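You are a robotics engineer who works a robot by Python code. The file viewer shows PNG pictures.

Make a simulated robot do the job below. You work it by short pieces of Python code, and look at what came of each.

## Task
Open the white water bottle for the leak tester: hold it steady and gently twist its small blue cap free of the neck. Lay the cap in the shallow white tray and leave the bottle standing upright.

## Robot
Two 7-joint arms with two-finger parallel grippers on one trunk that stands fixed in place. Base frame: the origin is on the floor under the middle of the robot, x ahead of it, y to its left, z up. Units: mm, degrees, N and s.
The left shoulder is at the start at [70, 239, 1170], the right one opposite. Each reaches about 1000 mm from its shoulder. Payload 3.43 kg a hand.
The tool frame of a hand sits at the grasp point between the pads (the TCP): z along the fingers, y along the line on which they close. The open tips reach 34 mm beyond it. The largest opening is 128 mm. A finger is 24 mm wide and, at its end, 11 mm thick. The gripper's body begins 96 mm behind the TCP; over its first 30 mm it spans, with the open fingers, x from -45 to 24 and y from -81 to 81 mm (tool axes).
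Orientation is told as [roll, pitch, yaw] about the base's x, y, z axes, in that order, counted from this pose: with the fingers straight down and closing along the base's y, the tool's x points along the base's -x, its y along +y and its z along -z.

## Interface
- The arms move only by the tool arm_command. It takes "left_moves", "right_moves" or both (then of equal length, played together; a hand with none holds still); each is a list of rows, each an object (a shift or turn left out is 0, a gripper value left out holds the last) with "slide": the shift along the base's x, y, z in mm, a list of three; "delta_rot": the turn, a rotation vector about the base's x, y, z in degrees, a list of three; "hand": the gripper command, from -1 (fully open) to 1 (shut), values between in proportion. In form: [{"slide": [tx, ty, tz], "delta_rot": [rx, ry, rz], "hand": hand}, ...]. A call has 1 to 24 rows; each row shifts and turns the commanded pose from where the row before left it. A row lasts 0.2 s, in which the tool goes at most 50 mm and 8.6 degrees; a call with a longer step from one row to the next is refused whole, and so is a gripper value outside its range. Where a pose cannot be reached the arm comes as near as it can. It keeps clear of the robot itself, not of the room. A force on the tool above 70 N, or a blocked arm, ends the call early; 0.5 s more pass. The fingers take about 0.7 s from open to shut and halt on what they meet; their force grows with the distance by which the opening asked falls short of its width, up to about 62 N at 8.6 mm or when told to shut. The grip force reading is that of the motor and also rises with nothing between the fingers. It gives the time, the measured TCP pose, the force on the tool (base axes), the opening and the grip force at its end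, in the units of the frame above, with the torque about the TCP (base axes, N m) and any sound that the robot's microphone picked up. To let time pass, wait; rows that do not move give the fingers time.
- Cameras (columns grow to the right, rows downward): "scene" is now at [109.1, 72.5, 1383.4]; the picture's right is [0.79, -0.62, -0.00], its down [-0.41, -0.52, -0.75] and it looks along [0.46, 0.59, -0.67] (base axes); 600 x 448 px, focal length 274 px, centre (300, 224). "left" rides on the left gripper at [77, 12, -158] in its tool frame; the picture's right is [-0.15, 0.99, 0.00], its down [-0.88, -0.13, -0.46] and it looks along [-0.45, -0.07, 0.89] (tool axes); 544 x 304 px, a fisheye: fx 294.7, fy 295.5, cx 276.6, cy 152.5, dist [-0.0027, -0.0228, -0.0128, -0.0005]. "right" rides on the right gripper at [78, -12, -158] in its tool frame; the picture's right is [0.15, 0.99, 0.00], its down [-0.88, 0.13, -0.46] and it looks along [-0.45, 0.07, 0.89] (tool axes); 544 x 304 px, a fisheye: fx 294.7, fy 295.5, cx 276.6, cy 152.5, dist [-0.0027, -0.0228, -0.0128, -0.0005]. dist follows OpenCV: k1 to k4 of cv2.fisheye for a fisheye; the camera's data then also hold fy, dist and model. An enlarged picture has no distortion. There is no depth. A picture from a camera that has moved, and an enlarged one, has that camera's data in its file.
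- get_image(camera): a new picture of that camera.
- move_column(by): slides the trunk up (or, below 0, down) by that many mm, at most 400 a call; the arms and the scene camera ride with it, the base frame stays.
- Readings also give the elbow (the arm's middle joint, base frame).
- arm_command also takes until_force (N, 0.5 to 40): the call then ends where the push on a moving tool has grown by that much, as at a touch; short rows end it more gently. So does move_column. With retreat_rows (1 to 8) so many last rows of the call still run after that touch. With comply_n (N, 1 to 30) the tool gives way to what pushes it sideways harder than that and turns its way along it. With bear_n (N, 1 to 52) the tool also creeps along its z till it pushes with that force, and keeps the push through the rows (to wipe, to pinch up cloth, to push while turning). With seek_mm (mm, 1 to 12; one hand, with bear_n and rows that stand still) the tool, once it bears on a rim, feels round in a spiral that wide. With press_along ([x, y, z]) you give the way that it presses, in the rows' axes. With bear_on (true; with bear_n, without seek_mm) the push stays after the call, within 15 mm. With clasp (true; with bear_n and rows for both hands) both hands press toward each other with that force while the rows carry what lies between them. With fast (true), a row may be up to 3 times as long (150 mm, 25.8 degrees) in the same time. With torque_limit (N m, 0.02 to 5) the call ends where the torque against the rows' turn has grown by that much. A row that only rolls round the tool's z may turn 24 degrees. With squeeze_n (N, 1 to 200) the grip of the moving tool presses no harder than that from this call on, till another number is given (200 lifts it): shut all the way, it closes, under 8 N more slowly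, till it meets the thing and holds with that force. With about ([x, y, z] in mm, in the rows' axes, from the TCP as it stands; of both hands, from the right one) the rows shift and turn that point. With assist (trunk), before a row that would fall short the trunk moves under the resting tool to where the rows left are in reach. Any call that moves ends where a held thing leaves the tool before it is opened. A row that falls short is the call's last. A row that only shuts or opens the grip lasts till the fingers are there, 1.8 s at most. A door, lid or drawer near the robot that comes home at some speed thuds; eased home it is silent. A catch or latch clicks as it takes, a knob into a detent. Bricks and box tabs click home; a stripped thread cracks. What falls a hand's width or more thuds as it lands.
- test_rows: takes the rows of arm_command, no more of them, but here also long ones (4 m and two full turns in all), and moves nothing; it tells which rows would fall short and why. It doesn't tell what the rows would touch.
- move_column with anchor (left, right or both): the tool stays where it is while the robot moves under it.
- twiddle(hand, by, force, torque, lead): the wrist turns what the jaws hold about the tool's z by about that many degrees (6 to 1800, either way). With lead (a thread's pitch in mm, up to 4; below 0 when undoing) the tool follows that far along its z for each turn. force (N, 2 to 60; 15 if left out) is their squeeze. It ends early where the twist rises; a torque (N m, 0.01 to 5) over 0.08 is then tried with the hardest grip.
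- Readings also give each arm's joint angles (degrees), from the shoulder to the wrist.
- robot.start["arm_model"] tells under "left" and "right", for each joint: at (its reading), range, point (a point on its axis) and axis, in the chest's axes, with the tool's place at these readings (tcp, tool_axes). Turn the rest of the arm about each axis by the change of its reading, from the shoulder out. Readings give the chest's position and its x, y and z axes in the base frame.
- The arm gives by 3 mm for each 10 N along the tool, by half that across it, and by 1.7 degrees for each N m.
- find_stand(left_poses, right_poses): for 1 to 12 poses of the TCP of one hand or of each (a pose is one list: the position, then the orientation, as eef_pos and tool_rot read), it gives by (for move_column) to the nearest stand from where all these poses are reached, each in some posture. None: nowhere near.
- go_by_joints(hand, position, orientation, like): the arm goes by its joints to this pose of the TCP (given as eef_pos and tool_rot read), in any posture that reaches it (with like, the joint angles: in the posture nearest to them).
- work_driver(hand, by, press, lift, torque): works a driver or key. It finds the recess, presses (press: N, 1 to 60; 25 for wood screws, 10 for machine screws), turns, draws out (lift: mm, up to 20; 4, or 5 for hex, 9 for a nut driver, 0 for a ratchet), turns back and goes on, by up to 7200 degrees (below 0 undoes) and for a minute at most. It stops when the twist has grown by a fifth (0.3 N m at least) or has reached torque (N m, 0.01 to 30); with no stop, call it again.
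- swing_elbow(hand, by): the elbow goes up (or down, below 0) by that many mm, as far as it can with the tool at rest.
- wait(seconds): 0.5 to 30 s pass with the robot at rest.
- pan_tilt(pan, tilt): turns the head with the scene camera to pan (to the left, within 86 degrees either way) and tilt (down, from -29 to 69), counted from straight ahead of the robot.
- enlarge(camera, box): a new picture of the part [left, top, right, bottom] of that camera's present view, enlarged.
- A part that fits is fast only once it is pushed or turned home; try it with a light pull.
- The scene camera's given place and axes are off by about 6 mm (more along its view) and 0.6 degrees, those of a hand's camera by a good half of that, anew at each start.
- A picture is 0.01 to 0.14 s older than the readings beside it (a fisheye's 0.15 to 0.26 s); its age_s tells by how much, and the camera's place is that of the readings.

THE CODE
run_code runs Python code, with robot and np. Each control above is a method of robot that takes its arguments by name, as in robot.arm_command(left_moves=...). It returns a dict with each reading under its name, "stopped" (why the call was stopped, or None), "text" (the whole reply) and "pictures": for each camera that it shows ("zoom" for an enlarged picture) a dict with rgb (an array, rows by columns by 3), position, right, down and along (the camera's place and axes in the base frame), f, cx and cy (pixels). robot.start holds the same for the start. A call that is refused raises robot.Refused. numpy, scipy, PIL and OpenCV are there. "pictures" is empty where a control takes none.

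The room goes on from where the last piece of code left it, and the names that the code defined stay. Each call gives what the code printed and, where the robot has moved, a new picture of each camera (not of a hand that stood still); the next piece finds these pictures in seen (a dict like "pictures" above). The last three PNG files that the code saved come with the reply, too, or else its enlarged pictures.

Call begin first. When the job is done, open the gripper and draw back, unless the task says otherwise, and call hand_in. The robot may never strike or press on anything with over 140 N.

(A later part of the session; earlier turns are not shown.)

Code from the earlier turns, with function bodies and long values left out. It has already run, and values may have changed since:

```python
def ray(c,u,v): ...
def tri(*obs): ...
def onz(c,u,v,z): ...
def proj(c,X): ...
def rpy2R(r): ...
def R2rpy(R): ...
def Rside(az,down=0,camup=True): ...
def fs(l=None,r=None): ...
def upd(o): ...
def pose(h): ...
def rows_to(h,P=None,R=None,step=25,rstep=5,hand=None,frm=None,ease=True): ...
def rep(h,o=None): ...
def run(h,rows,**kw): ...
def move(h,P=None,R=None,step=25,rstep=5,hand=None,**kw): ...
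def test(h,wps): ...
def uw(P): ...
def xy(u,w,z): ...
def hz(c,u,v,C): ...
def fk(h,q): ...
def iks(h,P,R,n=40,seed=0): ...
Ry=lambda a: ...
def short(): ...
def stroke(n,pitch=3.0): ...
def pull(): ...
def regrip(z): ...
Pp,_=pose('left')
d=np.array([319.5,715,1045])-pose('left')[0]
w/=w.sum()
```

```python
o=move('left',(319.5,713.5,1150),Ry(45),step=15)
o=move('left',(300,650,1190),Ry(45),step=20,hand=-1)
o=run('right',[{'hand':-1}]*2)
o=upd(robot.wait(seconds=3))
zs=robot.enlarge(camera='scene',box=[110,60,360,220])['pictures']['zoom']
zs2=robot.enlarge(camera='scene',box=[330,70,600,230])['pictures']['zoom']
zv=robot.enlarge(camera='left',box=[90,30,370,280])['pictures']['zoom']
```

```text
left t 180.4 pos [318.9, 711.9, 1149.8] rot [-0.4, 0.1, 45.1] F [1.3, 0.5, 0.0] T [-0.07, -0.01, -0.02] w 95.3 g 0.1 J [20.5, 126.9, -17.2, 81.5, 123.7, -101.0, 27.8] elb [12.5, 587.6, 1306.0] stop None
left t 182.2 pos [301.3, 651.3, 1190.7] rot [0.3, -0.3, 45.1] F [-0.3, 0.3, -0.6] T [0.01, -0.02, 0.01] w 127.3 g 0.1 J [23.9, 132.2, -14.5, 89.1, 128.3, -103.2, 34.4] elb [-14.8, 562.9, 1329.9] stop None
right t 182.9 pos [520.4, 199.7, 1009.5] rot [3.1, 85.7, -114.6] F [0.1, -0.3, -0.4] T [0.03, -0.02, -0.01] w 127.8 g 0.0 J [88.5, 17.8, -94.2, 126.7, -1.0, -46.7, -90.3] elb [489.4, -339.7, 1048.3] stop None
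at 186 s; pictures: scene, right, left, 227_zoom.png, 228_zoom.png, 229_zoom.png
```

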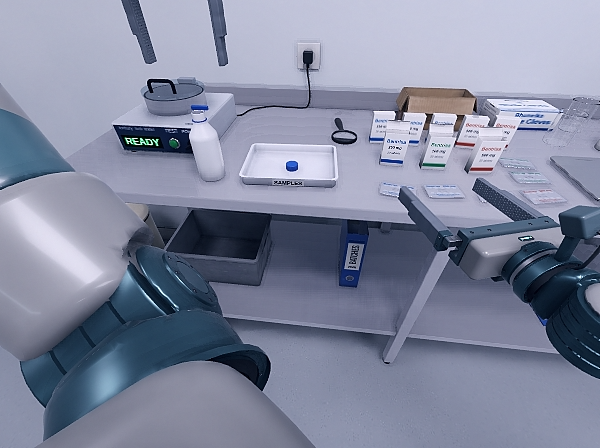

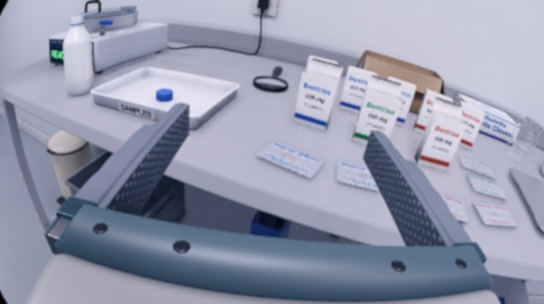

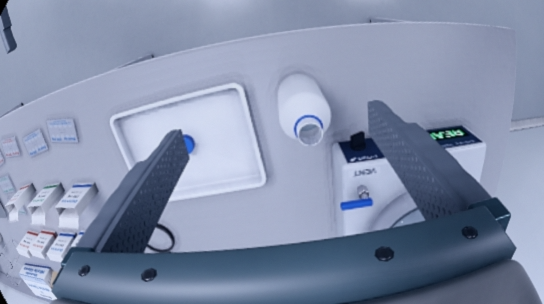

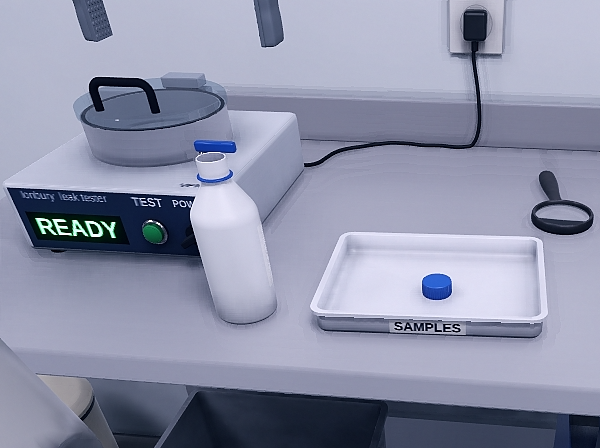

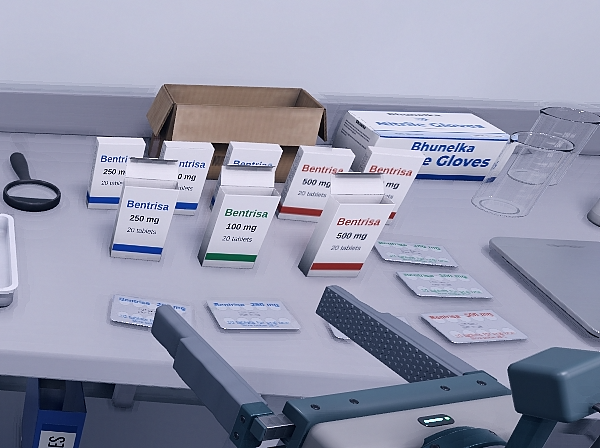

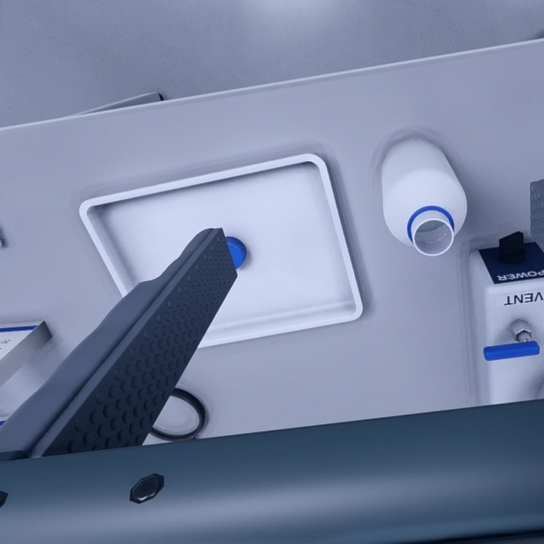

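Request:
hand_in()

```text
Handed in.
```

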